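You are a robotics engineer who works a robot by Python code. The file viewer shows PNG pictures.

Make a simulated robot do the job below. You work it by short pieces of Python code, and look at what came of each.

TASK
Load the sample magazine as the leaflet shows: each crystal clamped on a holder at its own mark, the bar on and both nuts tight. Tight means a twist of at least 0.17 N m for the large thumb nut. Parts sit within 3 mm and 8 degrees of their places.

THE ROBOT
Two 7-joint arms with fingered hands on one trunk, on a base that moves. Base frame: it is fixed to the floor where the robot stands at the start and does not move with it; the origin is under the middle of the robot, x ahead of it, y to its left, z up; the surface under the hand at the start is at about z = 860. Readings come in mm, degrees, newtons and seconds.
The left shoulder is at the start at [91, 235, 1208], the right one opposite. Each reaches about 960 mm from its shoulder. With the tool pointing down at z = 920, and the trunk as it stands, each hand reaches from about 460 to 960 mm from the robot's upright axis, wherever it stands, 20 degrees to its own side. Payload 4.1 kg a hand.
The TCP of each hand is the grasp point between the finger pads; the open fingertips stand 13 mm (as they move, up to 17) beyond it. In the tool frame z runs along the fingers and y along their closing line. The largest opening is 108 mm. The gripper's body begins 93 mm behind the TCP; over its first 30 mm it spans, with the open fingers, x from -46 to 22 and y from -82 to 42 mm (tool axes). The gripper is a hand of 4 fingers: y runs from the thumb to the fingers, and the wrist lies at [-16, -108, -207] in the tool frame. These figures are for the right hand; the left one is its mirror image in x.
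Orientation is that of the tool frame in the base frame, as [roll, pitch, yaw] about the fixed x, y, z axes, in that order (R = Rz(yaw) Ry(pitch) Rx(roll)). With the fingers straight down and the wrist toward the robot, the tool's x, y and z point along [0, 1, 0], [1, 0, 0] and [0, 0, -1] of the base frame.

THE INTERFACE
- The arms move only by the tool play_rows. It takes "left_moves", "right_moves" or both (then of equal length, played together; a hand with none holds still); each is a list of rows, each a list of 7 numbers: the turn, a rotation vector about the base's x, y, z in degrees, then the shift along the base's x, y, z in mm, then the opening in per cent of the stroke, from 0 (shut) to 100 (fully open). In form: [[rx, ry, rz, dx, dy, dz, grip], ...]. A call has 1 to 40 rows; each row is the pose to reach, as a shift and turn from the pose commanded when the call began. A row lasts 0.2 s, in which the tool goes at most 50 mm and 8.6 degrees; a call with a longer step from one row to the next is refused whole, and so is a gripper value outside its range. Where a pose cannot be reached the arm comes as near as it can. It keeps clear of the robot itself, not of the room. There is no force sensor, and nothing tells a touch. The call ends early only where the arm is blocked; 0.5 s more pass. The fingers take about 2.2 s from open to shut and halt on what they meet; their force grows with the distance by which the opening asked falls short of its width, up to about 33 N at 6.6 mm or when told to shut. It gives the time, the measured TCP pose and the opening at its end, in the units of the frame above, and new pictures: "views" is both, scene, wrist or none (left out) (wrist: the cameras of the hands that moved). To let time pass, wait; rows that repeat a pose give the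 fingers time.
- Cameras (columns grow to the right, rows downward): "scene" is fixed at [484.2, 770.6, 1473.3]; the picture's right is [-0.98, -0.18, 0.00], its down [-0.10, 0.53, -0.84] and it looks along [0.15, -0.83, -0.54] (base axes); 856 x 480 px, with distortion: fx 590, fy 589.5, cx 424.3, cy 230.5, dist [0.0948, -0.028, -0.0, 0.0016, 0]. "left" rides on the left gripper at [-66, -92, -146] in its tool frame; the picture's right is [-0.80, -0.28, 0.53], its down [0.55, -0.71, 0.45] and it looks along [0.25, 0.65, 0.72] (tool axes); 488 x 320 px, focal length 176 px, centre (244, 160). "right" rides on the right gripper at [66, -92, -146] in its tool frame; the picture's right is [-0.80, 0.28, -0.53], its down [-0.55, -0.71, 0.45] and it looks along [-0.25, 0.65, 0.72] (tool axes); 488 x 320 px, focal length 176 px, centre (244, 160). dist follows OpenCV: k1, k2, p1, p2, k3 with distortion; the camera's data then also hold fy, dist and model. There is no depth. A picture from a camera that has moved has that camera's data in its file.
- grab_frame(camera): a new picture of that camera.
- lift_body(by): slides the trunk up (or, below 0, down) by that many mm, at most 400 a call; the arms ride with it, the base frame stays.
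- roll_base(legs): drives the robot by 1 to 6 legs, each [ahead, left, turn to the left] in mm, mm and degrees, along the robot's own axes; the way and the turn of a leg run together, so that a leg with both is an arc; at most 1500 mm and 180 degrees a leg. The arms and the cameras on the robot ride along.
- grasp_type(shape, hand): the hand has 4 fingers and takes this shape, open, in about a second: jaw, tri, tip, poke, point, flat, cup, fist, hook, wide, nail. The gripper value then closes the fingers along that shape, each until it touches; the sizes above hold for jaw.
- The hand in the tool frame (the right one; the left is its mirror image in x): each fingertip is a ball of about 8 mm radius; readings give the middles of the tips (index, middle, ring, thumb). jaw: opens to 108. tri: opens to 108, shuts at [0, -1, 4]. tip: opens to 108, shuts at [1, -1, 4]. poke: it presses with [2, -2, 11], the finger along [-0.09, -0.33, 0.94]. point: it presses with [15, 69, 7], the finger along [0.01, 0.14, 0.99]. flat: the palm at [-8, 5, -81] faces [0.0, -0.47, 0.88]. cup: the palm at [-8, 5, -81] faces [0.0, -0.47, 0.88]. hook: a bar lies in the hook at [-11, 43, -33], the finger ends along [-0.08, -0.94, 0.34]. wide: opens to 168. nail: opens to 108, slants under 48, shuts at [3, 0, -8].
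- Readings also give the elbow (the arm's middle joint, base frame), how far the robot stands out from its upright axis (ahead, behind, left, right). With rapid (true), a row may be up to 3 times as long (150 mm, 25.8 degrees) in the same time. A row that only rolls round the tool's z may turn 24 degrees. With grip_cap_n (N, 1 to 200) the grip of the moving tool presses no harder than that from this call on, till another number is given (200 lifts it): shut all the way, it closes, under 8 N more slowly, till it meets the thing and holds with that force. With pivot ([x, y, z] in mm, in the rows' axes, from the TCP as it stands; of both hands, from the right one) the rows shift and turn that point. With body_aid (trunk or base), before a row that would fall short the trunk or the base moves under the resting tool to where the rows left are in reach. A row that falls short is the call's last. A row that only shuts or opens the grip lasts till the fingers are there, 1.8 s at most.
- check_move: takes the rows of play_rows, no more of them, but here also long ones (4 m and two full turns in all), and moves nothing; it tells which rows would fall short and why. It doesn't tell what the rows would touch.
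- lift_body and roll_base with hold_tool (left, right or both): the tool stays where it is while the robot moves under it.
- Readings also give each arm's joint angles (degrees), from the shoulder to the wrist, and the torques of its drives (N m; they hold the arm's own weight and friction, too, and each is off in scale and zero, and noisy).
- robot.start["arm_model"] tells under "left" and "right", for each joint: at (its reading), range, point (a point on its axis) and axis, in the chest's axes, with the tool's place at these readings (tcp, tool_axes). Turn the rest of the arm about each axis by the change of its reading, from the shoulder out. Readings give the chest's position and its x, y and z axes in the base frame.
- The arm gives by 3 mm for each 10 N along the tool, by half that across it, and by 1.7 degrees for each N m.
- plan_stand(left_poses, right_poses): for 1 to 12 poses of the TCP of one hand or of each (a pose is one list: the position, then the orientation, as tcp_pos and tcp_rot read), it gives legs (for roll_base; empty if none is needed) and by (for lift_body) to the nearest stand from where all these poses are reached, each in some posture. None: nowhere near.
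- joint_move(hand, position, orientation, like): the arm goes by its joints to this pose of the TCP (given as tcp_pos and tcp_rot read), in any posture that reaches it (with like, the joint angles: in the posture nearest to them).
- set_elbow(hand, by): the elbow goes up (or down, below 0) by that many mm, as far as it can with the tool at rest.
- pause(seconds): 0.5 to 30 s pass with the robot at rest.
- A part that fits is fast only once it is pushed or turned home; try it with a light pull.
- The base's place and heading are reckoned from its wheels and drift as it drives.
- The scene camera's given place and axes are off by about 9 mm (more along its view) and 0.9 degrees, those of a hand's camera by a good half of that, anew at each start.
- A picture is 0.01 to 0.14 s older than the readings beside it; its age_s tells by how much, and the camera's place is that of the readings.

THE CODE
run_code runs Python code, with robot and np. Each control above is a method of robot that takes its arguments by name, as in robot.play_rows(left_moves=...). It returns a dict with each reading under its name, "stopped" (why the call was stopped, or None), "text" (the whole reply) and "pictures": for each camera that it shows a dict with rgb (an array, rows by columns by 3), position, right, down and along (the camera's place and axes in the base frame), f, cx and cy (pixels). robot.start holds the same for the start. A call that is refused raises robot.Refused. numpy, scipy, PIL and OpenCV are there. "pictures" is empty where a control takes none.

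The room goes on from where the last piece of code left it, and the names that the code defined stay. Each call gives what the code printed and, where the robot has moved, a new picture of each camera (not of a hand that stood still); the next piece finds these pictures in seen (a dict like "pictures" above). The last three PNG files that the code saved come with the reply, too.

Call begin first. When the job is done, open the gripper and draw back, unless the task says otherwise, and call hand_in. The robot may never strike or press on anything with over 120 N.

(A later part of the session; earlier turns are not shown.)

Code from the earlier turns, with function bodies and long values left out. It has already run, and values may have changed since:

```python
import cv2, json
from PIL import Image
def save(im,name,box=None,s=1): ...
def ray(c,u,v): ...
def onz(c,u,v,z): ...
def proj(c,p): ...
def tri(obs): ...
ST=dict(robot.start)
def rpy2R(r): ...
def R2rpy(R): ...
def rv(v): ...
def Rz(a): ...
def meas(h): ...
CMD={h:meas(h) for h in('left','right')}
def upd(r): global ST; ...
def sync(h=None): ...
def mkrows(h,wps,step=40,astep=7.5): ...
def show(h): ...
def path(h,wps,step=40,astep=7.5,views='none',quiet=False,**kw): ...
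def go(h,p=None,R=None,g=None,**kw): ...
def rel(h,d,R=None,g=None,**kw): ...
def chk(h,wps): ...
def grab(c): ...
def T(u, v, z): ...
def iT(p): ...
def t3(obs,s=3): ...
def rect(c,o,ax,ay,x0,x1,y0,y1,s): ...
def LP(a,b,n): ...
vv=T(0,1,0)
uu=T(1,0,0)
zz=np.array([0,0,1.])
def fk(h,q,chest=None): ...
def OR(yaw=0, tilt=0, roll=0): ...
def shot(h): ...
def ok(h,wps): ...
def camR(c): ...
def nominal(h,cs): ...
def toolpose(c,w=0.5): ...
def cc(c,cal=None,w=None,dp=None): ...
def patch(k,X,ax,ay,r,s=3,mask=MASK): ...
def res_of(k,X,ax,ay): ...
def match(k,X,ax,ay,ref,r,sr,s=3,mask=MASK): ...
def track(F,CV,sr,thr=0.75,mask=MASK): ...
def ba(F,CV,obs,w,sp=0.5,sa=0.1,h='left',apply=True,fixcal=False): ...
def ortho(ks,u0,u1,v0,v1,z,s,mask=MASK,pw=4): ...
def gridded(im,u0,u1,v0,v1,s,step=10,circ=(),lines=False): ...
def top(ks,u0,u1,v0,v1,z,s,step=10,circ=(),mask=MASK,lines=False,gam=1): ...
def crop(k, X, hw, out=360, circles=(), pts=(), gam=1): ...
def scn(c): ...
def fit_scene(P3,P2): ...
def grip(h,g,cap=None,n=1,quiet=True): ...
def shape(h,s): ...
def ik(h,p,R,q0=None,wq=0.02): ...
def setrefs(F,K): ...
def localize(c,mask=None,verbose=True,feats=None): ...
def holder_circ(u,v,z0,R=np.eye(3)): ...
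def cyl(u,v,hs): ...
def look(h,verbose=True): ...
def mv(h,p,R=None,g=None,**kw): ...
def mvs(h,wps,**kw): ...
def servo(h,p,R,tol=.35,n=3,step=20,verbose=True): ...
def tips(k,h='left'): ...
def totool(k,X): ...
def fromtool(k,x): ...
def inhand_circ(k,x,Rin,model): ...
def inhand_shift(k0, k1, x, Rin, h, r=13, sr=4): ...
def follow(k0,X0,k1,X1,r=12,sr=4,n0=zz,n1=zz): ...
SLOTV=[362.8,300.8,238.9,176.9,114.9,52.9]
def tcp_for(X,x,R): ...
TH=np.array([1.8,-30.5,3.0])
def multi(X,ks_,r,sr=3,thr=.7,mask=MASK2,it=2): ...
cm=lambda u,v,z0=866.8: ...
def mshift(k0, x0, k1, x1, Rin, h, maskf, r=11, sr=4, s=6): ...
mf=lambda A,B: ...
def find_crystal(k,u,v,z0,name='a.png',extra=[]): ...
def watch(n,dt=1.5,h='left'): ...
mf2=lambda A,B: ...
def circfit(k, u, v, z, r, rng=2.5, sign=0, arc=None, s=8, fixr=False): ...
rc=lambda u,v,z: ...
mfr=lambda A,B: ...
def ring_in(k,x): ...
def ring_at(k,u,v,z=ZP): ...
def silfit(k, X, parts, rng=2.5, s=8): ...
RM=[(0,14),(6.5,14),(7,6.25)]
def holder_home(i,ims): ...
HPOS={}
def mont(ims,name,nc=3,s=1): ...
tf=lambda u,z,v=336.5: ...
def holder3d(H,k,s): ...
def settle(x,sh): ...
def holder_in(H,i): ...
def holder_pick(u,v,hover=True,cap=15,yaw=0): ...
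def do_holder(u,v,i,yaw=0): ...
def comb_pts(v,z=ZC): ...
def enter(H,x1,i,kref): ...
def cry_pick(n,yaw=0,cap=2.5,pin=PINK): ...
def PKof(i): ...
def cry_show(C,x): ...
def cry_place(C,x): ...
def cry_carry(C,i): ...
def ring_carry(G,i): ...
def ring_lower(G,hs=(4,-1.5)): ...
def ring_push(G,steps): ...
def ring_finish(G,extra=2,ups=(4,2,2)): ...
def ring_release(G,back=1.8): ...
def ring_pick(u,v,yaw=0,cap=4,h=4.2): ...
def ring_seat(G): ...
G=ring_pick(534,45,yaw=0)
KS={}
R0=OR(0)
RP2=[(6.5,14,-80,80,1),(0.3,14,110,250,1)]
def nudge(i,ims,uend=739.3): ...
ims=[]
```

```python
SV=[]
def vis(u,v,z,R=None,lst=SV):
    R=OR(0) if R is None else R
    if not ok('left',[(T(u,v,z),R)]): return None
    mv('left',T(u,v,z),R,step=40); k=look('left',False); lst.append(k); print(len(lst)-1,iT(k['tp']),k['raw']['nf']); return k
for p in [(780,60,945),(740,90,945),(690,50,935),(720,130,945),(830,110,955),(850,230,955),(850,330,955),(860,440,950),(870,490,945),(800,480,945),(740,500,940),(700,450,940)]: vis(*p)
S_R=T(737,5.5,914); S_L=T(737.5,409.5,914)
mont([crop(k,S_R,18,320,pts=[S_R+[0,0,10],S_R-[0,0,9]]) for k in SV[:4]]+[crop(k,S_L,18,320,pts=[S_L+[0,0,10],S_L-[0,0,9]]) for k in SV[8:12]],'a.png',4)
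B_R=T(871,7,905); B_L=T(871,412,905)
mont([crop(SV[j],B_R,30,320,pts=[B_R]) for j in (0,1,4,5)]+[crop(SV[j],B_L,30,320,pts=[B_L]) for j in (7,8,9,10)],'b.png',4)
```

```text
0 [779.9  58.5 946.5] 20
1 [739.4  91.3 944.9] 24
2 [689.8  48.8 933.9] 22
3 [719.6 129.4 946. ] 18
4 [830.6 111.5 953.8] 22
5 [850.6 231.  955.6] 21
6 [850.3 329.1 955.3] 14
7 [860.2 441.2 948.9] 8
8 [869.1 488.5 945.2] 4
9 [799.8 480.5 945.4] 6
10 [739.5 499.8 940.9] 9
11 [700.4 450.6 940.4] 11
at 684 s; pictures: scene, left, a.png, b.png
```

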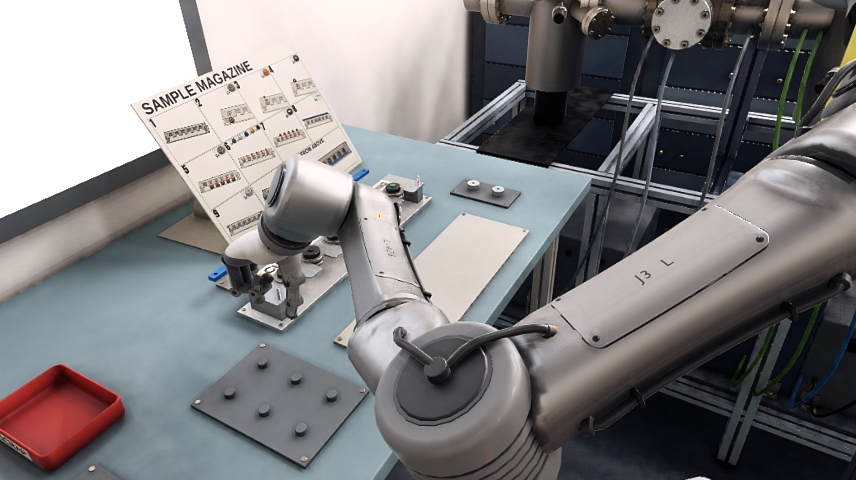

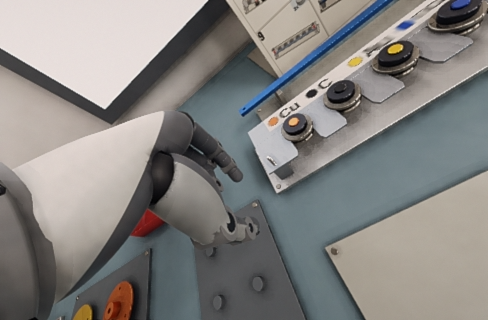

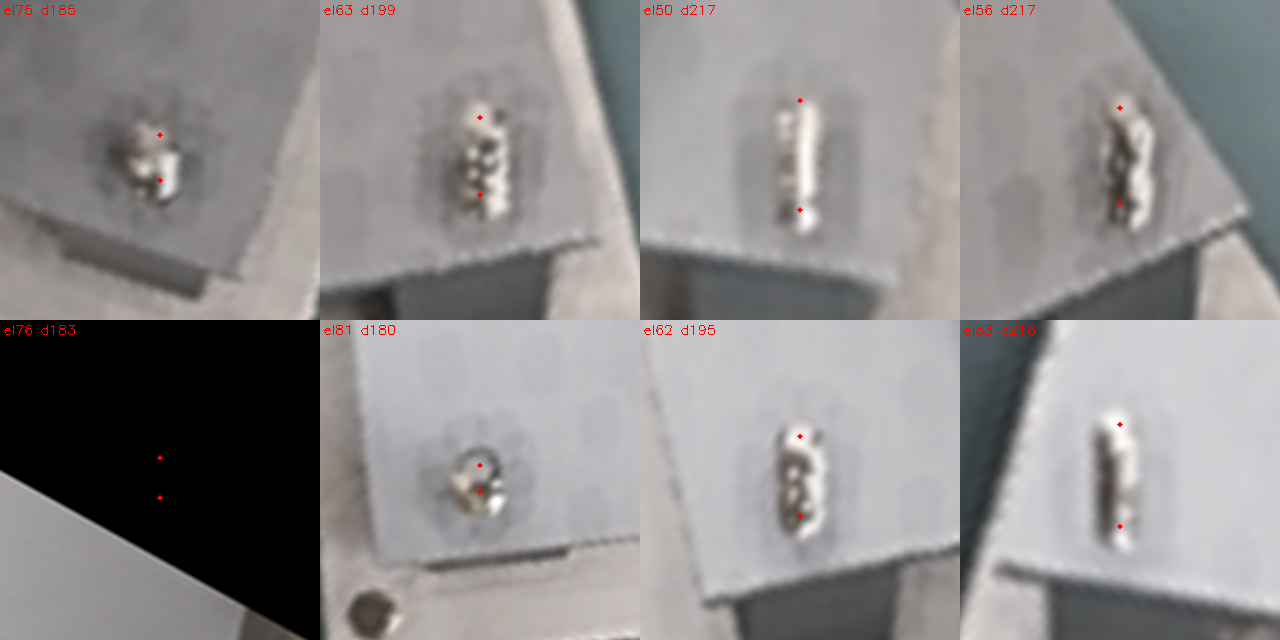

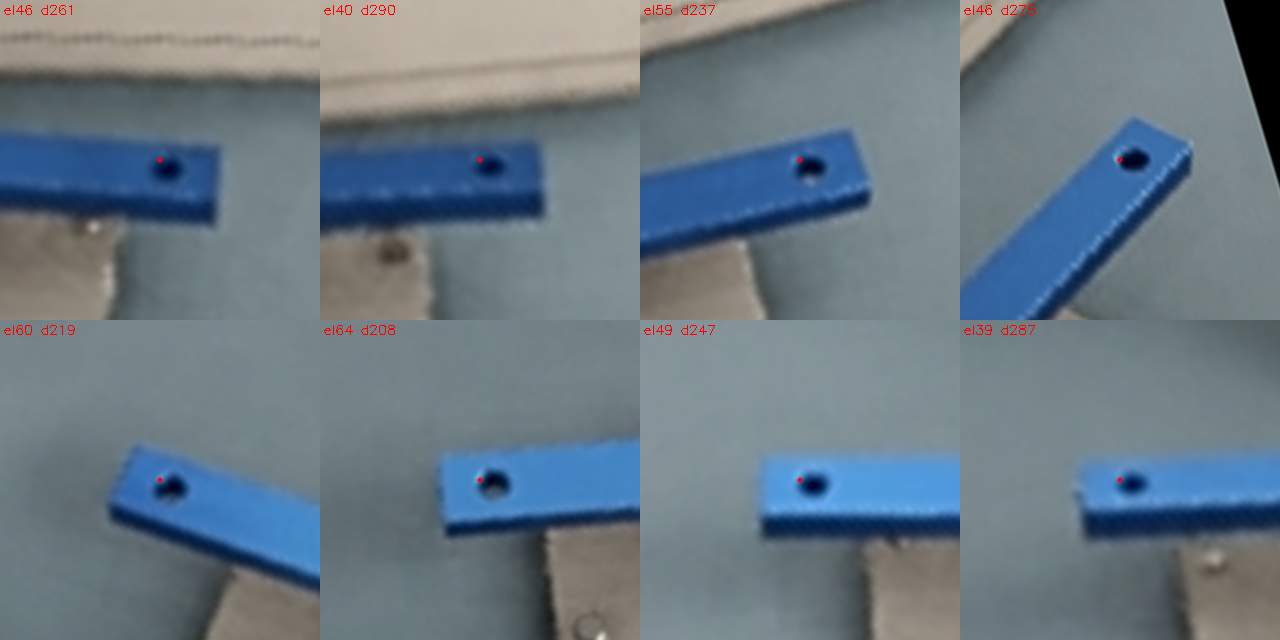

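```python
def cpx(k,X,hw,out,px,py):
    d=X-k['position']; d=d/np.linalg.norm(d); rt=np.cross(d,zz); rt/=np.linalg.norm(rt); dn=np.cross(d,rt)
    P=X+((px-(out-1)/2)*rt+(py-(out-1)/2)*dn)/(out/2)*hw
    return (k,)+tuple(np.ravel(proj(k,P)))
def ctri(X,hw,out,obs):
    P,e=tri([cpx(k,X,hw,out,a,b) for k,a,b in obs]); print(iT(P).round(2),np.abs(e).max()); return P
a=ctri(S_R,18,320,[(SV[0],148,135),(SV[1],162,118),(SV[2],157,112),(SV[3],167,110)])
b=ctri(S_R,18,320,[(SV[0],153,183),(SV[1],166,201),(SV[2],158,219),(SV[3],168,213)])
c=ctri(S_L,18,320,[(SV[9],158,147),(SV[10],160,118),(SV[11],154,106)])
d=ctri(S_L,18,320,[(SV[9],157,175),(SV[10],161,198),(SV[11],155,213)])
HR=ctri(B_R,30,320,[(SV[0],168,167),(SV[1],169,165),(SV[4],169,167),(SV[5],173,159)])
HL=ctri(B_L,30,320,[(SV[7],170,167),(SV[8],174,163),(SV[9],173,164),(SV[10],171,163)])
print(np.linalg.norm(HR-HL))
im=top(SV[4:9],820,930,-20,440,904.5,3,step=20)
Image.fromarray(im).save('a.png')
mont([crop(SV[j],T(871,v,895),45,400,gam=.7) for j,v in ((4,70),(5,200),(5,70),(6,330),(7,340),(10,340))],'b.png',3)
```

```text
[736.1   5.6 924.3] 1.2
[735.9   5.4 904.9] 1.0
[737.1 409.7 924.2] 0.2
[737.1 409.7 904.5] 0.4
[869.    5.4 905. ] 0.2
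[870.3 409.6 904.6] 0.3
404.1554232827914
at 684 s; pictures: a.png, b.png
```

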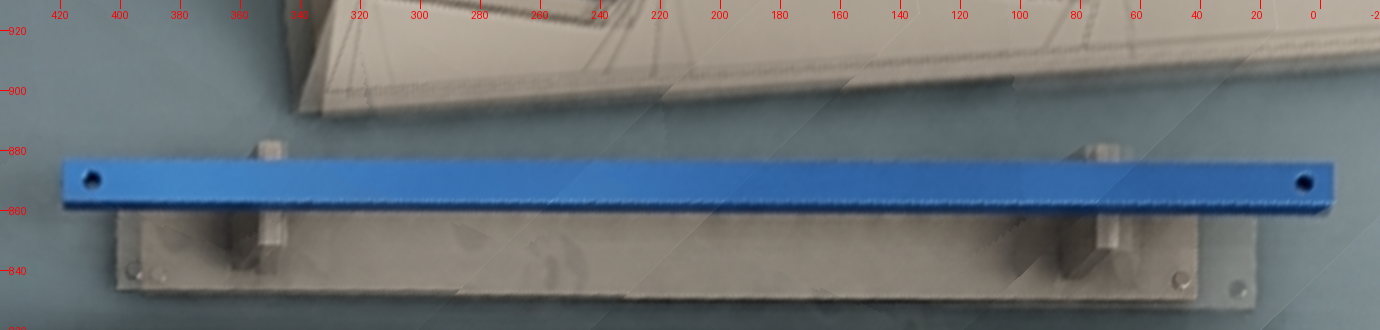

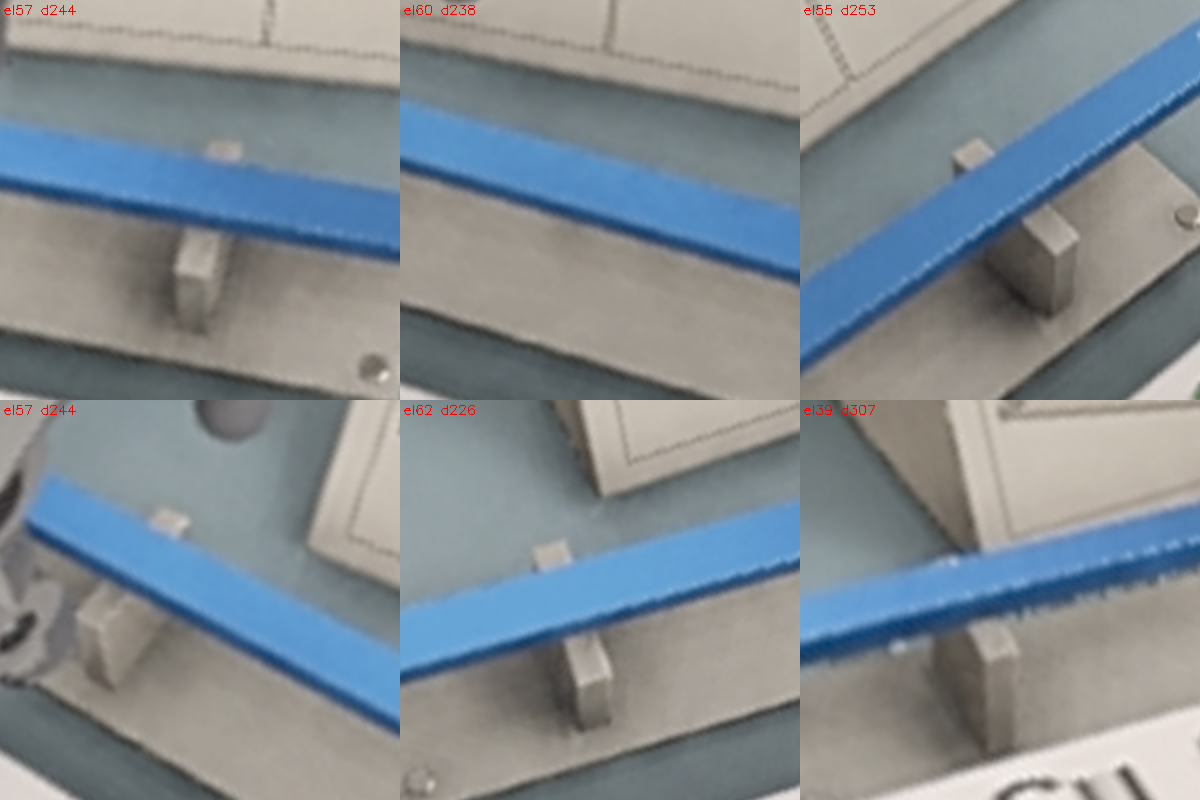

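```python
STR=T(736.0,5.5,924.3); STL=T(737.1,409.7,924.2)
ims=[]
mv('left',T(740,380,960),OR(),step=35)
KS[0]=nudge(0,ims,uend=740.2)
BM=(HR+HL)/2; print(iT(BM))
print(ok('left',[(T(850,207,950),OR()),(T(870,207.5,940),OR()),(T(870,207.5,904),OR())]))
mv('left',T(850,207,950),OR(),step=35); grip('left',30,cap=15,n=1,quiet=False)
k=servo('left',T(870,206.5,925),OR(),n=1,step=15)
ims.append(crop(k,BM,40,400)); s=scn(grab('scene')); ims.append(crop(s,BM+[0,0,10],60,400))
mont(ims,'a.png',3); print(ST['left_joints'] if 'left_joints' in ST else list(ST.keys()))
```

```text
servo err [0.45, 0.39, -0.6] ang [0.07, 0.07, 0.18] nf 13
 servo err [0.35, -0.12, -0.28] ang [0.08, 0.06, 0.19] nf 12
 servo err [0.05, -0.03, -0.11] ang [-0.36, 0.04, -0.36] nf 13
seated at [765.2 362.4 910.8] 0.15
[869.7 207.5 904.8]
True
grip 30 29.4 [[0.0, 23.8, 4.5], [8.2, -4.7, -51.3], [26.7, -7.4, -58.9], [2.4, -24.4, 2.7]]
 servo err [0.96, -0.41, -0.39] ang [-0.33, -0.22, 0.06] nf 15
['stopped', 'text', 't', 'left_tcp_pos', 'left_tcp_rot', 'left_opening', 'left_shape', 'left_fingertips', 'left_joint angles', 'left_joint torques', 'left_elbow', 'right_tcp_pos', 'right_tcp_rot', 'right_opening', 'right_shape', 'right_fingertips', 'right_joint angles', 'right_joint torques', 'right_elbow', 'trunk travel left (down, up)', 'robot x, y, heading', 'stands out', 'chest position', 'chest axes', 'pictures', 'arm_model', 'stopped in leg 1', 'taken', "left joints allow a turn about the tool's z of"]
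at 696 s; pictures: scene, left, a.png
```

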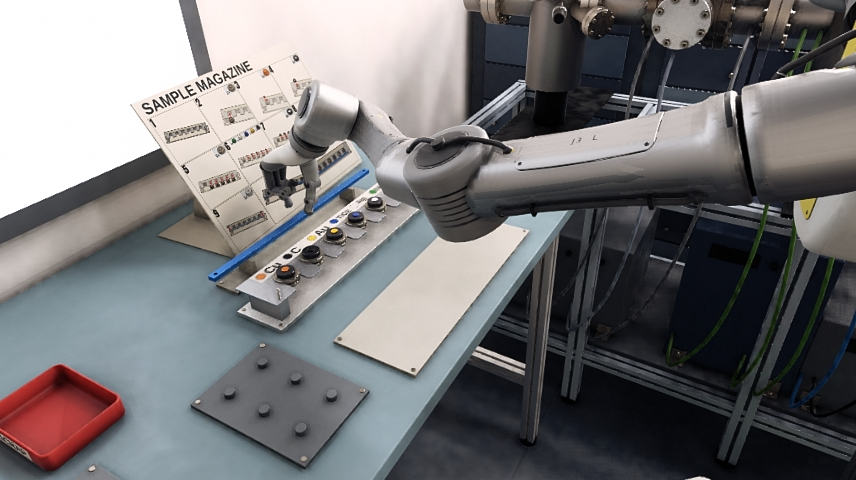

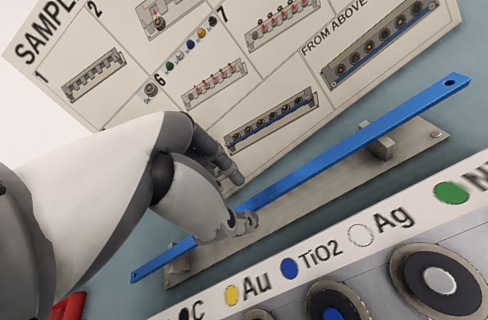

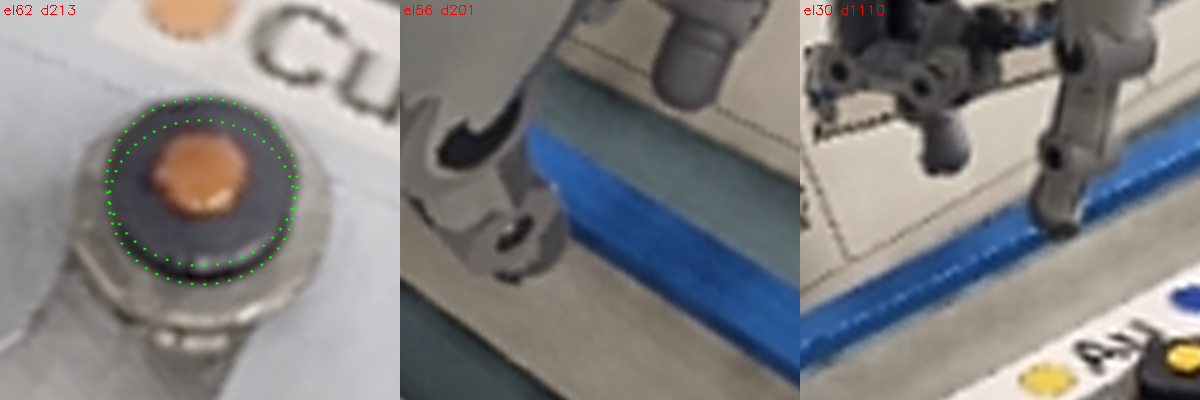

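```python
print(ST['left_elbow'],ST['left_joint angles'])
def hole_px(k,X,hw=9,out=144):
    # centre of the dark hole near X on the bar's top, measured in the plane of X; returns a point in that plane
    s=out/(2*hw); xs=(np.arange(out)-(out-1)/2)/s; A,B=np.meshgrid(xs,xs)
    uv=proj(k,(X+A[...,None]*uu+B[...,None]*vv).reshape(-1,3)).reshape(out,out,2).astype(np.float32)
    I=cv2.remap(k['rgb'].astype(np.float32),uv[...,0],uv[...,1],cv2.INTER_CUBIC); b=I[...,2]; c=np.zeros(2)
    for it in range(5):
        r=np.hypot(A-c[0],B-c[1]); ref=np.median(b[(r>4.2)&(r<5.5)]); w=np.clip(ref*.93-b,0,None)*(r<4.8)
        w=np.minimum(w,.6*w.max()); c=np.array([(w*A).sum(),(w*B).sum()])/w.sum()
    return X+c[0]*uu+c[1]*vv
def barshow(k,Ps,hw=16,out=360): return [crop(k,P,hw,out,[(P,3)],gam=.8) for P in Ps]
k=servo('left',T(870,206.3,904.9),OR(),n=3,step=8,tol=.45)
kb0=k; h0=[hole_px(k,P) for P in (HL,HR)]; print([iT(h) for h in h0])
grip('left',0,cap=15,n=3,quiet=False); kb1=look('left')
h1=[hole_px(kb1,P) for P in (HL,HR)]; print([iT(h) for h in h1])
s=scn(grab('scene'))
mont(barshow(kb0,h0)+[crop(kb0,BM,25,360)]+barshow(kb1,h1)+[crop(s,BM,30,360)],'a.png',3)
```

```text
[550.9, 197.8, 1154.1] [67.2, 17.0, -60.2, 48.3, 38.2, -56.7, 50.8]
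 servo err [-0.61, 0.34, -0.07] ang [0.33, -0.06, 0.16] nf 10
 servo err [0.3, -0.21, 0.61] ang [-0.08, -0.11, -0.35] nf 12
 servo err [-0.07, -0.33, 0.13] ang [-0.18, 0.43, 0.12] nf 10
[array([870.1, 408.5, 904.6]), array([868.7,   5.6, 905. ])]
grip 0 6.8 [[-2.1, 8.8, 4.2], [9.0, -4.2, -59.8], [27.3, -7.3, -68.6], [0.2, -14.7, 3.6]]
look left tcp [869.93, 205.54, 904.28] rot [-0.22, 0.32, 0.2] off [ 0.5 -2.6  0.5] nf 10 dp [ 0.5  1.  -0.4] open 6.8
code119:9: RuntimeWarning: invalid value encountered in divide
  w=np.minimum(w,.6*w.max()); c=np.array([(w*A).sum(),(w*B).sum()])/w.sum()
numpy/_core/fromnumeric.py:3860: RuntimeWarning: Mean of empty slice.
  return _methods._mean(a, axis=axis, dtype=dtype,
numpy/_core/_methods.py:144: RuntimeWarning: invalid value encountered in divide
  ret = ret.dtype.type(ret / rcount)
[array([nan, nan, nan]), array([nan, nan, nan])]
Traceback (most recent call last):
  File "code119", line 17, in <module>
    mont(barshow(kb0,h0)+[crop(kb0,BM,25,360)]+barshow(kb1,h1)+[crop(s,BM,30,360)],'a.png',3)
                                               ~~~~~~~^^^^^^^^
  File "code119", line 11, in barshow
    def barshow(k,Ps,hw=16,out=360): return [crop(k,P,hw,out,[(P,3)],gam=.8) for P in Ps]
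                                             ~~~~^^^^^^^^^^^^^^^^^^^^^^^^^^^
  File "code16", line 15, in crop
    for a in q: cv2.circle(im,(int(a[0]*16),int(a[1]*16)),12,(0,255,0),-1,cv2.LINE_AA,4)
                               ~~~^^^^^^^^^
ValueError: cannot convert float NaN to integer
at 700 s; pictures: scene, left
```

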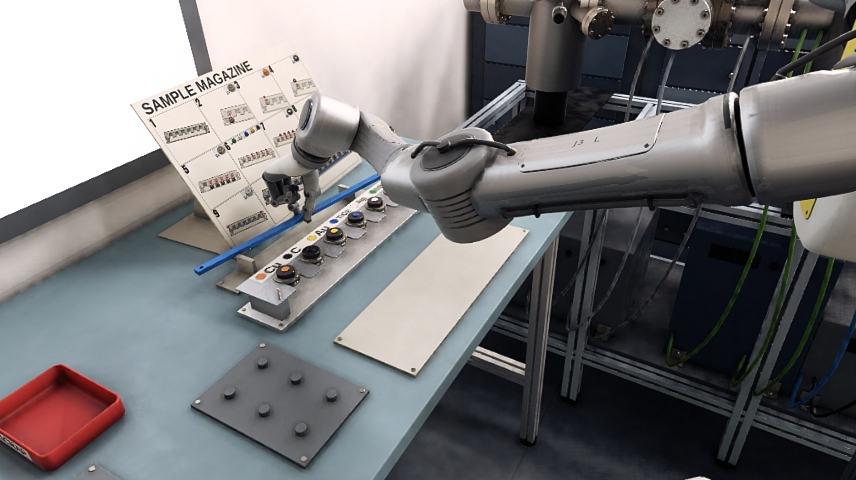

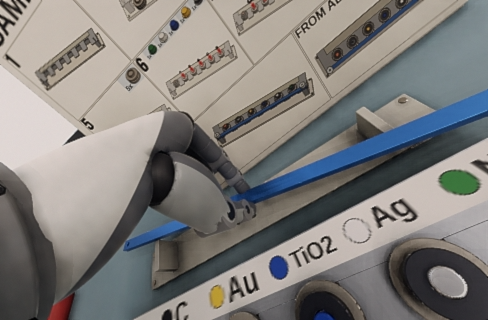

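```python
s=scn(grab('scene'))
im=top([kb1],800,940,-20,440,904.8,3,step=20,mask=None) if False else top([kb1],800,940,-20,440,904.8,3,step=20)
im2=top([s],800,940,-20,440,904.0,3,step=20,mask=None)
Image.fromarray(np.vstack([im,im2])).save('a.png')
mont([crop(kb1,BM,25,450,gam=.7),crop(s,BM,30,450,gam=.7),crop(s,T(880,350,902),40,450,gam=.7)],'b.png',3)
```

```text
at 700 s; pictures: a.png, b.png
```

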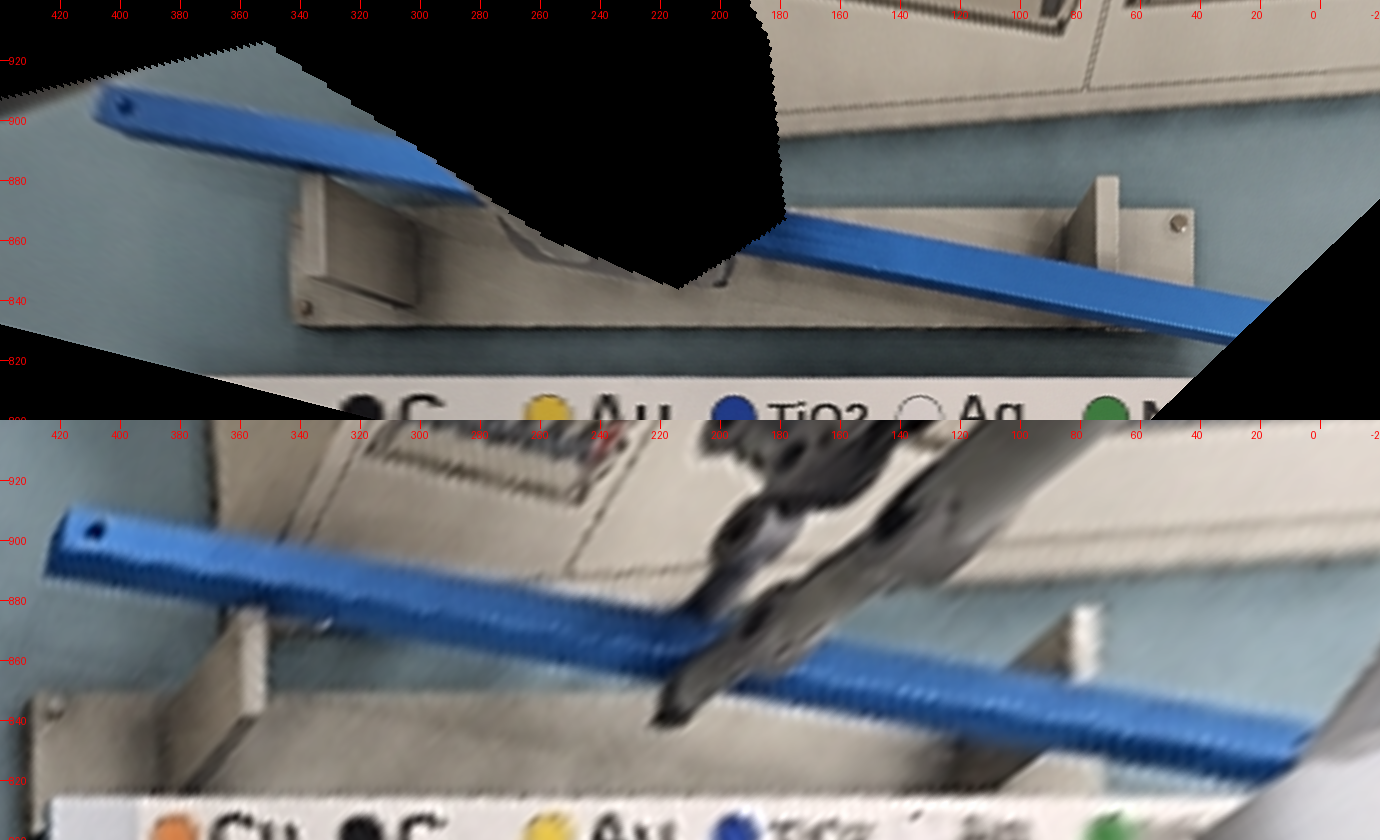

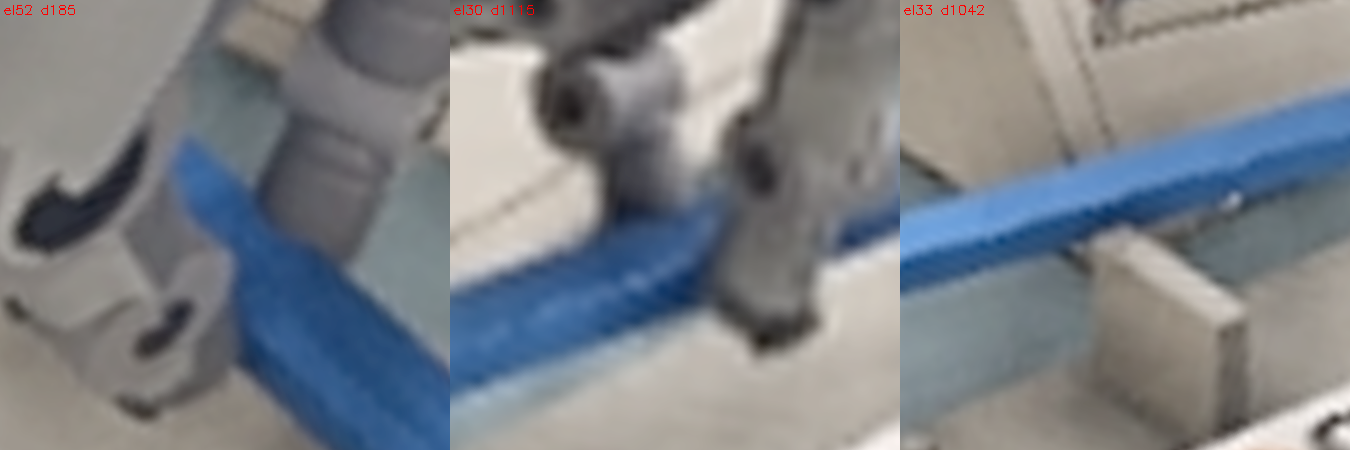

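```python
rel('left',[0,0,18],step=6,quiet=True); k2=look('left')
mv('left',T(868,207,922),OR(10.5),step=10,astep=3); k3=look('left'); s3=scn(grab('scene'))
print(ST['left_fingertips'],ST['t'])
zt=922.5
Image.fromarray(np.vstack([top([k3],830,910,-20,440,zt,3,step=20),top([s3],830,910,-20,440,zt-.8,3,step=20,mask=None)])).save('a.png')
def pcrop(k,x,y,r=20,s=10):
    return cv2.resize(k['rgb'][y-r:y+r,x-r:x+r],None,fx=s,fy=s,interpolation=cv2.INTER_CUBIC)
mont([pcrop(k,135,243) for k in (kb1,k2,k3)]+[pcrop(k,467,110) for k in (kb1,k2,k3)],'b.png',3)
```

```text
look left tcp [869.93, 206.81, 922.28] rot [-0.24, 0.29, 0.19] off [ 0.5 -1.3  0.5] nf 14 dp [-0.5 -0.1 -0. ] open 5.6
look left tcp [868.0, 207.01, 922.24] rot [0.12, -0.01, 10.38] off [ 0.5 -1.3  0.8] nf 14 dp [ 0.5  0.1 -0.2] open 5.6
[[-0.9, 10.7, 4.7], [8.6, -1.7, -63.2], [26.8, -3.9, -71.4], [0.2, -13.0, 3.2]] 702.9
at 703 s; pictures: scene, left, a.png, b.png
```

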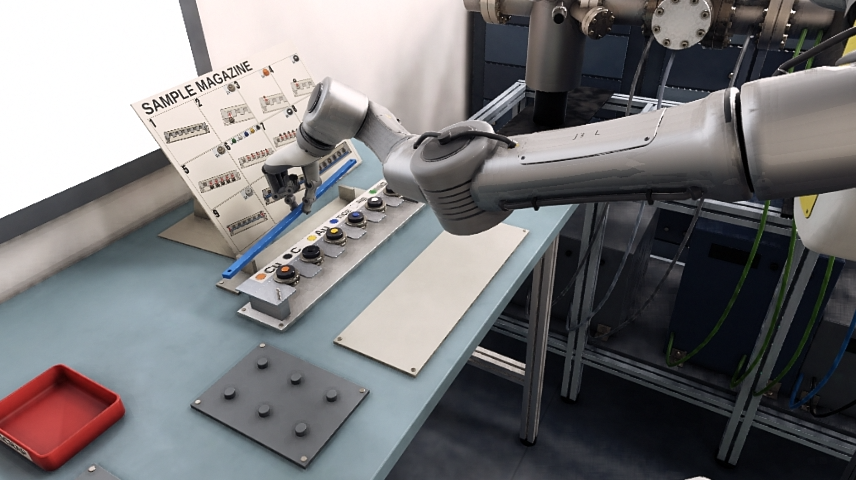

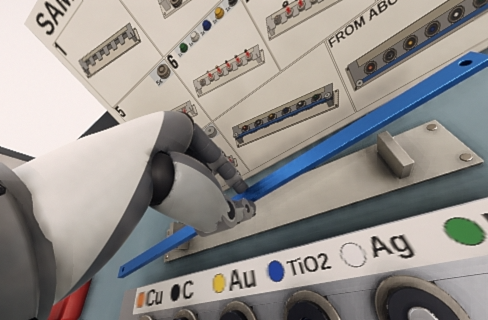

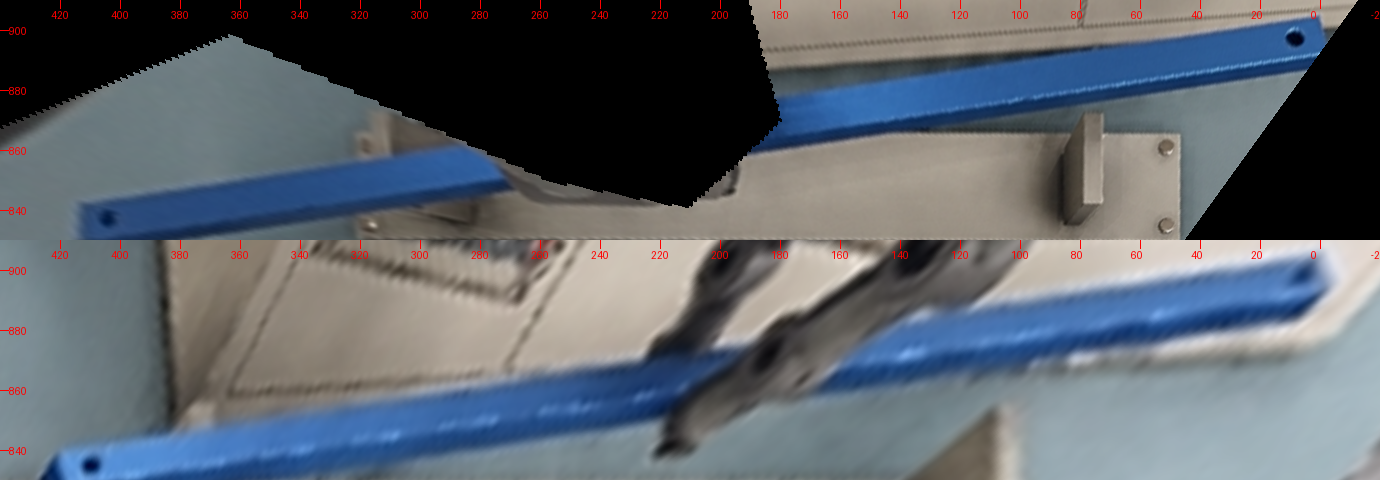

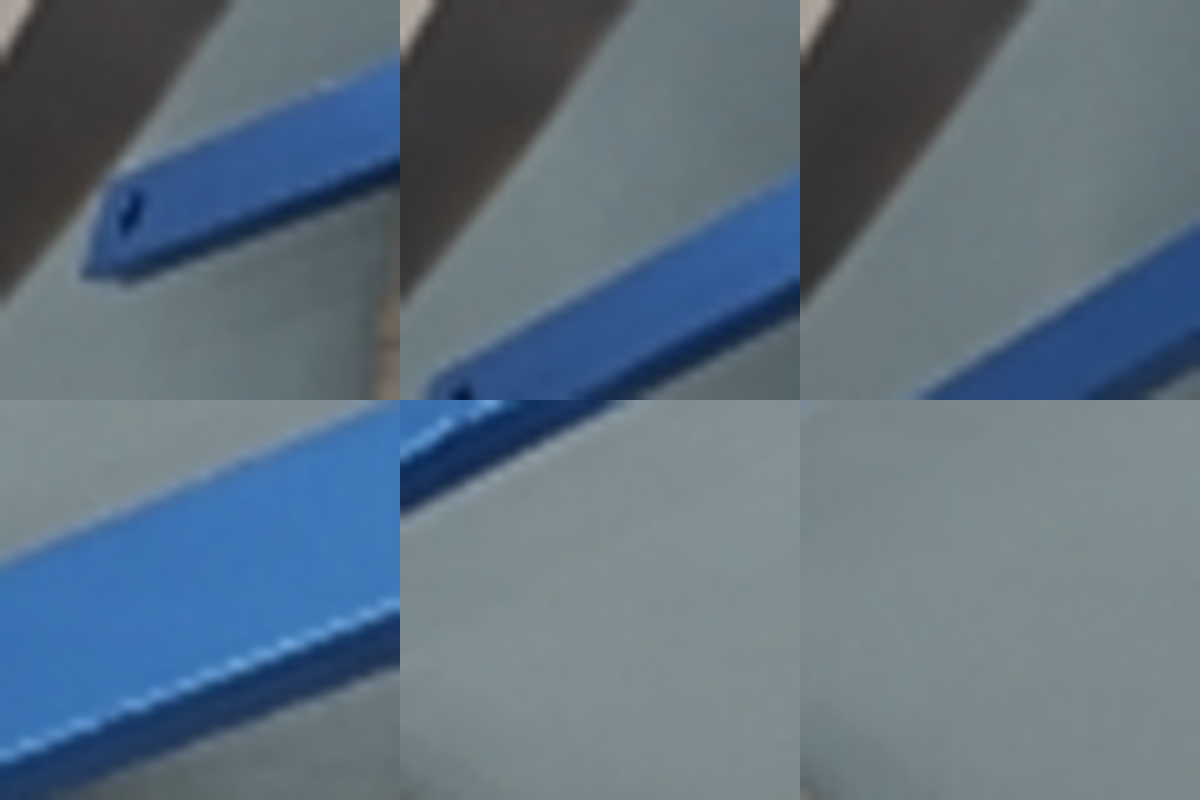

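```python
def blue(k):
    I=k['rgb'].astype(float); return (I[...,2]-I[...,0]>45)&(I[...,2]>I[...,1]*1.25)
def bar_rough(k,z):
    m=blue(k); n,lab,st,ce=cv2.connectedComponentsWithStats(m.astype(np.uint8)); P=[]
    for j in range(1,n):
        if st[j,4]>150 and max(st[j,2],st[j,3])>45:
            ys,xs=np.nonzero(lab==j); q=np.array([iT(onz(k,x,y,z)) for x,y in zip(xs[::7],ys[::7])])
            if np.abs(np.median(q[:,0])-iT(k['tp'])[0])<45: P.append(q)
    P=np.vstack(P); a,b=np.polyfit(P[:,1]-207.5,P[:,0],1); return -np.degrees(np.arctan(a)),b
mv('left',T(869,207,922),OR(1.5),step=10,astep=2)
for j in range(4):
    k=look('left',False); print(ST['t'],np.round(bar_rough(k,k['tp'][2]-2),2),ST['left_fingertips'][0],ST['left_fingertips'][3],ST['left_opening'])
    if j<3: upd(robot.pause(seconds=1))
s3=scn(grab('scene'))
Image.fromarray(np.vstack([top([k],830,910,-20,440,zt,3,step=20),top([s3],830,910,-20,440,zt-.8,3,step=20,mask=None)])).save('a.png')
```

```text
704.4 [  0.8 867.8] [-0.9, 10.7, 4.7] [0.2, -13.0, 3.2] 5.6
705.4 [  0.3 867.7] [-0.9, 10.7, 4.7] [0.2, -13.0, 3.2] 5.6
706.4 [  0.8 867.7] [-0.9, 10.7, 4.7] [0.2, -13.0, 3.2] 5.6
707.4 [  0.5 867.6] [-0.9, 10.7, 4.7] [0.2, -13.0, 3.2] 6.1
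at 707 s; pictures: scene, left, a.png
```

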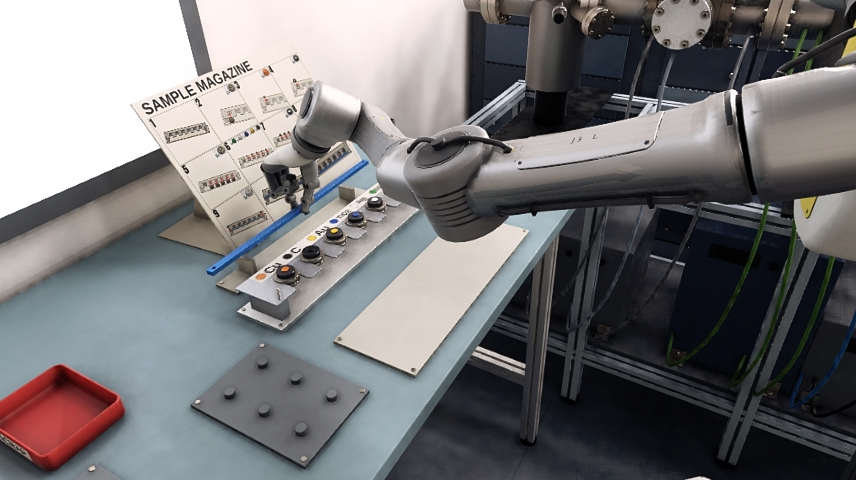

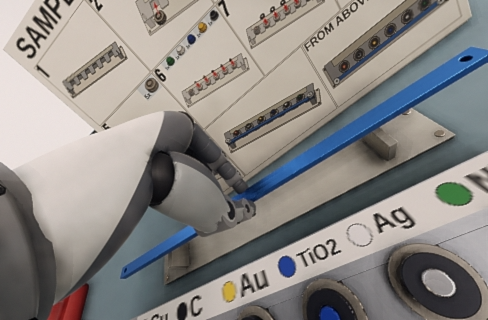

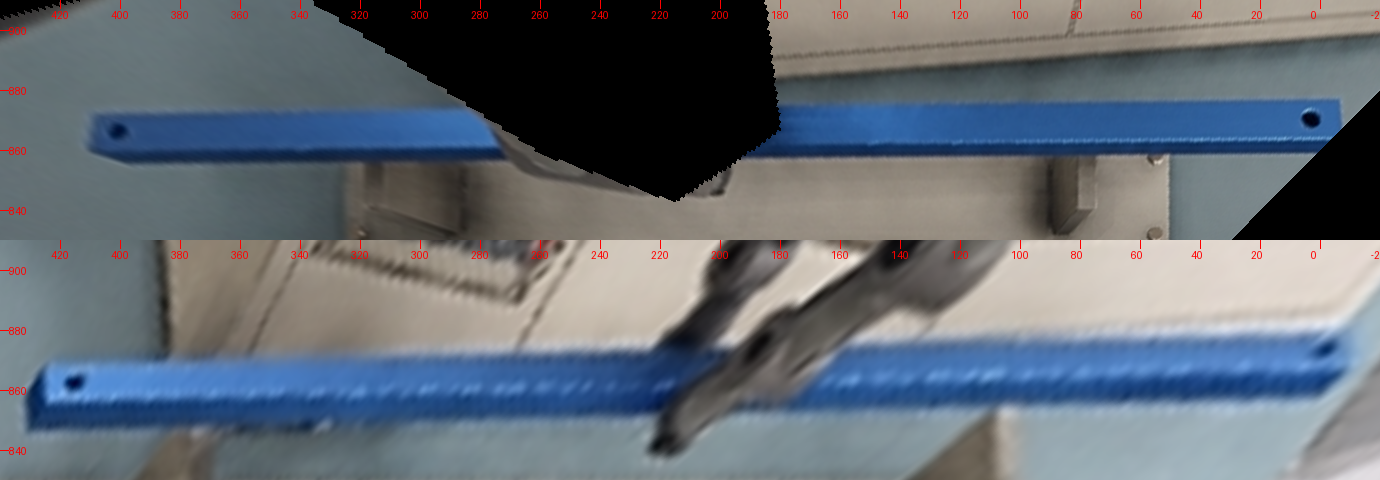

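```python
def bar_holes(k,guess,hw=9,out=108,search=5):
    res=[]
    for X in guess:
        s=out/(2*hw); xs=(np.arange(out)-(out-1)/2)/s; A,B=np.meshgrid(xs,xs)
        H2=hw+search; xs2=np.arange(-H2,H2+1e-6,1/s); A,B=np.meshgrid(xs2,xs2); n=len(xs2)
        uv=proj(k,(X+A[...,None]*uu+B[...,None]*vv).reshape(-1,3)).reshape(n,n,2).astype(np.float32)
        I=cv2.remap(k['rgb'].astype(np.float32),uv[...,0],uv[...,1],cv2.INTER_CUBIC,borderMode=cv2.BORDER_REPLICATE); b=I[...,2]-.5*I[...,0]
        kk=np.arange(-5.5,5.501,1/s); rr=np.hypot(*np.meshgrid(kk,kk)); ker=((rr>3.8)&(rr<5.3))/((rr>3.8)&(rr<5.3)).sum()-(rr<2.8)/(rr<2.8).sum()
        sc=cv2.filter2D(b,-1,ker.astype(np.float32)); sc[np.hypot(A,B)>search]=-1e9; j=np.unravel_index(sc.argmax(),sc.shape); c=np.array([A[j],B[j]])
        for it in range(4):
            r=np.hypot(A-c[0],B-c[1]); ref=np.median(b[(r>4.2)&(r<5.5)]); w=np.clip(ref*.93-b,0,None)*(r<4.8)
            if w.sum()<=0: break
            w=np.minimum(w,.7*w.max()); c=np.array([(w*A).sum(),(w*B).sum()])/w.sum()
        res.append(X+c[0]*uu+c[1]*vv)
    return res
gl=[T(866.5,401,922.5),T(870.5,3,922.5)]; gs=[T(863,415.5,921.7),T(874,-2,921.7)]
for j in range(5):
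    k=look('left',False); s=scn(grab('scene')); a=bar_holes(k,gl); b=bar_holes(s,gs)
    P=[tri([(k,)+tuple(np.ravel(proj(k,a[i]))),(s,)+tuple(np.ravel(proj(s,b[i])))])[0] for i in (0,1)]
    print(ST['t'],[np.ravel(proj(k,x)).round(2).tolist() for x in a],[iT(x).tolist() for x in P],round(np.linalg.norm(P[0]-P[1]),2))
    upd(robot.pause(seconds=.5))
mont(barshow(k,a)+barshow(s,b),'a.png',4)
# scene bias at the bar's resting place is unknown; test it on the studs
mont([crop(s,STL-[0,0,8],20,400,pts=[STL,STL-[0,0,19.5]]),crop(s,T(765,362.4,921.3),20,400,[(T(765.2,362.4,921.3),5)])],'b.png',2)
```

```text
707.4 [[124.99, 269.75], [465.68, 58.39]] [[869.3337930232091, 410.64637794259335, 916.8022593857637], [866.8853673247534, 7.707045642447435, 927.6589297003898]] 403.09
707.9 [[125.45, 269.58], [465.61, 57.94]] [[869.4725846146246, 410.49149013903553, 916.2762611818534], [867.2505224387095, 7.671931011545305, 927.7912769014195]] 402.99
708.4 [[125.63, 269.6], [465.56, 57.42]] [[869.3625376837819, 410.36818026352626, 916.0805213802801], [867.7651654486261, 7.786025612319667, 927.9644085104986]] 402.76
708.9 [[125.61, 269.64], [465.47, 57.44]] [[869.3083233538762, 410.34533957571506, 916.0974967553022], [867.7989961095144, 7.760281564787591, 927.9310431183408]] 402.76
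709.4 [[125.38, 269.92], [465.51, 57.68]] [[869.1722451768021, 410.60587129389495, 916.3528762089682], [867.5578991263634, 7.653546488025224, 927.8227579500854]] 403.12
at 710 s; pictures: scene, a.png, b.png
```

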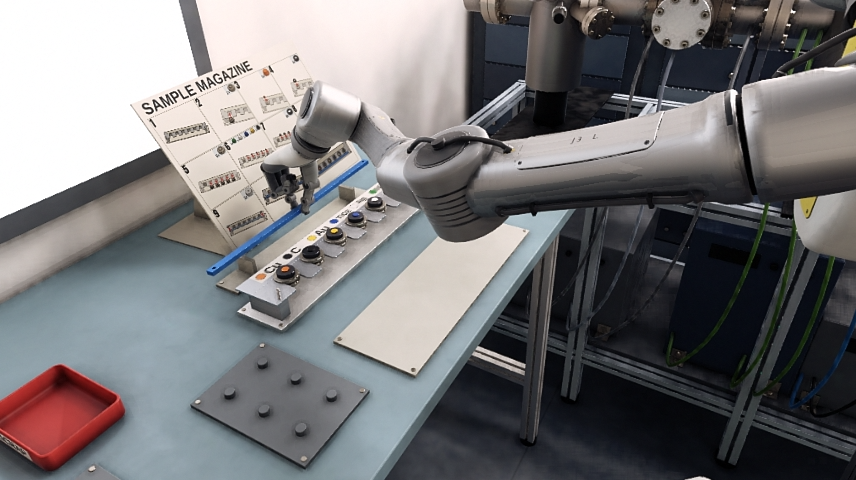

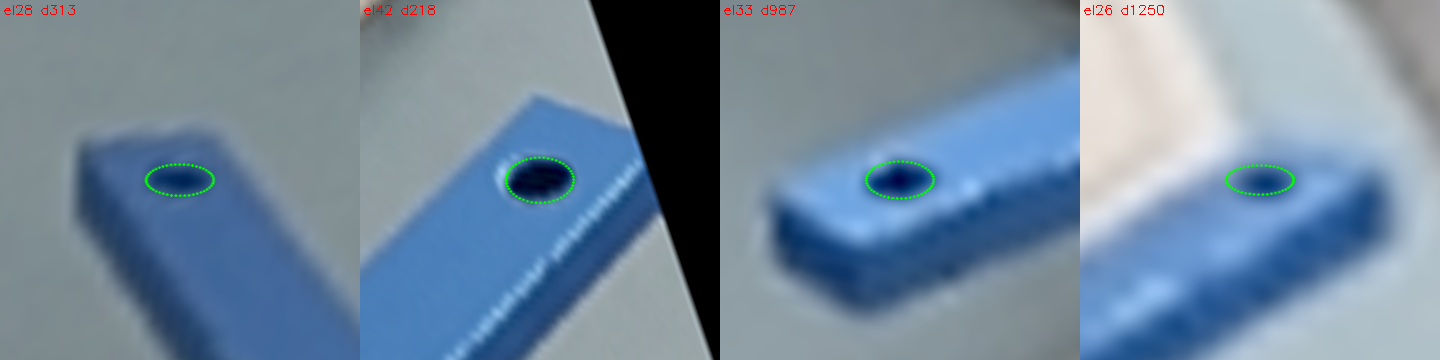

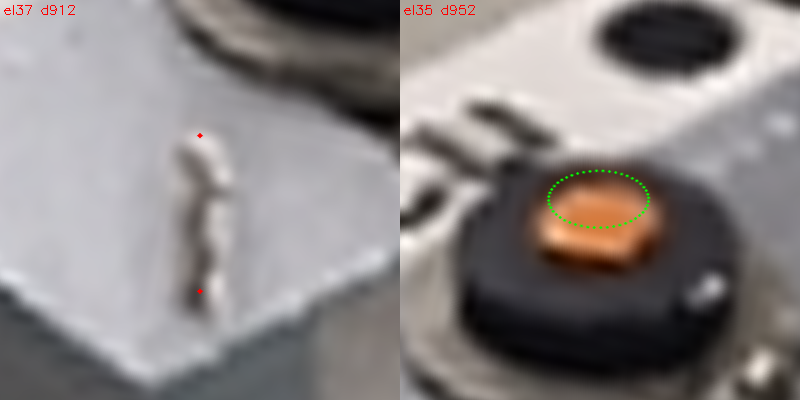

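```python
def scb():
    s=scn(grab('scene')); s=dict(s); d=STL-s['position']; d/=np.linalg.norm(d); rt=np.cross(d,zz); rt/=np.linalg.norm(rt); dn=np.cross(d,rt)
    s['position']=s['position']-1.3*dn-.25*rt; return s
BX=[totool(k,T(869.3,410.4,917)),totool(k,T(867.6,6.4,928.2))]
def onray(k,X,Y):
    d=X-k['position']; d/=np.linalg.norm(d); return k['position']+d*((Y-k['position'])@d)
def bar_meas(pic=True,search=5,useR=False):
    global BX
    k=look('left',False); s=scb(); g=[fromtool(k,x) for x in BX]
    a=bar_holes(k,g,search=search); b=bar_holes(s,[onray(k,a[i],g[i]) for i in (0,1)],search=search)
    PL,e=tri([(k,)+tuple(np.ravel(proj(k,a[0]))),(s,)+tuple(np.ravel(proj(s,b[0])))])
    # right hole: on its ray, 404.1 from the left one
    o=k['position']; d=a[1]-o; d/=np.linalg.norm(d); w=o-PL; t=-(w@d)+np.sqrt((w@d)**2-(w@w-404.15**2)); PR=o+t*d
    BX=[totool(k,PL),totool(k,PR)]
    print('t',ST['t'],'L',iT(PL-STL).round(2),'R',iT(PR-STR).round(2),'res',np.abs(e).max(),'mid in tool',((BX[0]+BX[1])/2).round(2),'tcp',iT(k['tp']).round(1))
    ims=[crop(k,STL,22,400,[(PL,3),(STL,2.5)],gam=.8),crop(s,STL,22,400,[(PL,3),(STL,2.5)],gam=.8),crop(k,STR,22,400,[(PR,3),(STR,2.5)],gam=.8)]
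    return dict(k=k,s=s,PL=PL,PR=PR,ims=ims)
M=bar_meas(); ims=M['ims']
mvs('left',[(T(869,207,946),None,None,8),(T(860,207,948),None,None,5),(T(748,206.3,948),None,None,14),(T(737.5,206.3,946),None,None,5)])
upd(robot.pause(seconds=1))
M=bar_meas(search=7); mont(M['ims'],'a.png',3)
```

```text
t 709.9 L [132.5   0.5  -7.2] R [132.5   0.6   1.8] res 0.1 mid in tool [0.9 0.1 0.8] tcp [869.  207.2 922.4]
t 715.6 L [-0.5 -1.8 17.4] R [ 3.5 -1.7 23.6] res 0.0 mid in tool [0.6 0.6 1.4] tcp [737.5 205.3 946.2]
at 716 s; pictures: scene, left, a.png
```

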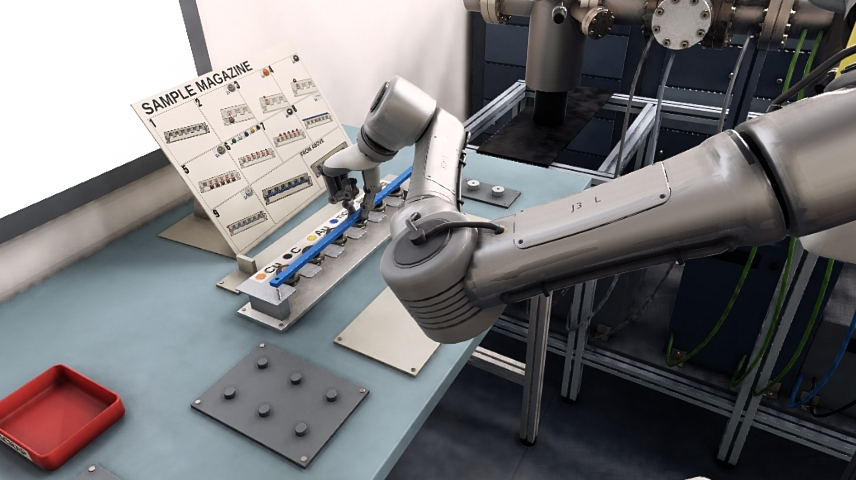

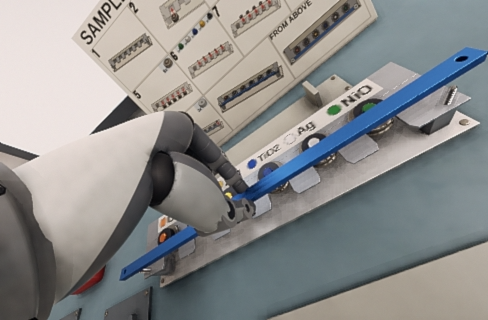

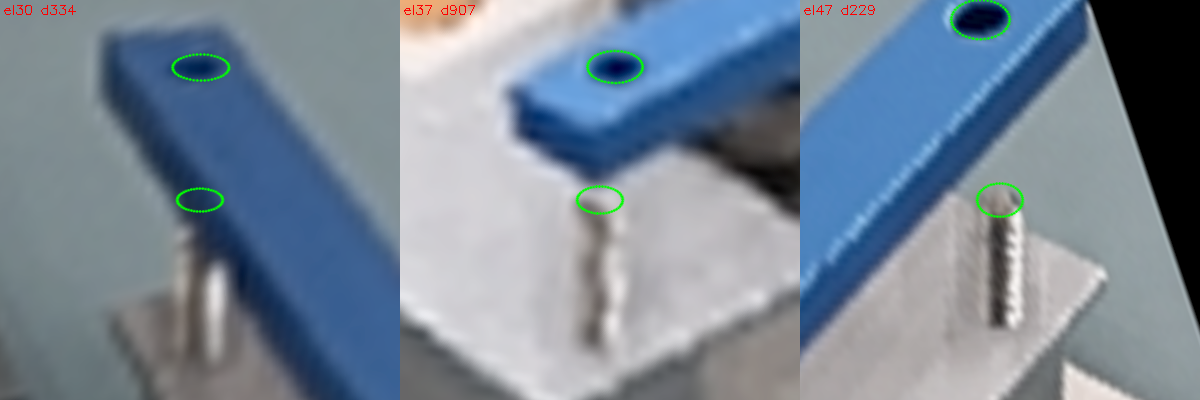

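```python
def bar_move(M,zL,gain=1.,yawgain=1.,wait=.5,extra=np.zeros(3)):
    eL=iT(M['PL']-STL); eR=iT(M['PR']-STR); p,R=CMD['left']
    yaw=-np.degrees((eR[0]-eL[0])/404)*yawgain*gain
    duL=-eL[0]*gain; du=duL+np.radians(yaw)*202
    d=T(du,-eL[1]*gain,zL-eL[2])+extra
    go('left',p+d,Rz(yaw)@R,step=4,quiet=True)
    if wait: upd(robot.pause(seconds=wait))
bar_move(M,10); M=bar_meas()
for j in range(4):
    bar_move(M,7.8,gain=.8); M=bar_meas(); eL=iT(M['PL']-STL); eR=iT(M['PR']-STR)
    if np.hypot(eL[0],eL[1])<.45 and abs(eR[0])<1.5: break
mont(M['ims'],'a.png',3)
```

```text
t 717.0 L [ 0.4  0.1 10. ] R [-0.2  0.2 15.6] res 0.1 mid in tool [0.5 0.4 1.4] tcp [736.2 207.2 938.4]
t 718.2 L [-0.3  0.4  7.8] R [-1.7  0.6 15.3] res 0.1 mid in tool [0.9 0.1 1. ] tcp [735.5 207.2 936.8]
t 719.4 L [ 1.  -0.   6.7] R [-0.6  0.1 14.4] res 0.1 mid in tool [0.4 0.3 1.2] tcp [736.5 207.2 936. ]
t 720.6 L [ 1.6 -0.8  5.3] R [-2.4 -0.6 15.5] res 0.1 mid in tool [ 0.5 -0.3  1.8] tcp [736.5 206.4 936.5]
t 721.8 L [-0.2  0.9  4.5] R [-2.6  1.5 23.5] res 0.2 mid in tool [ 2.2 -1.6  1.5] tcp [736.8 206.7 939.7]
at 722 s; pictures: scene, left, a.png
```

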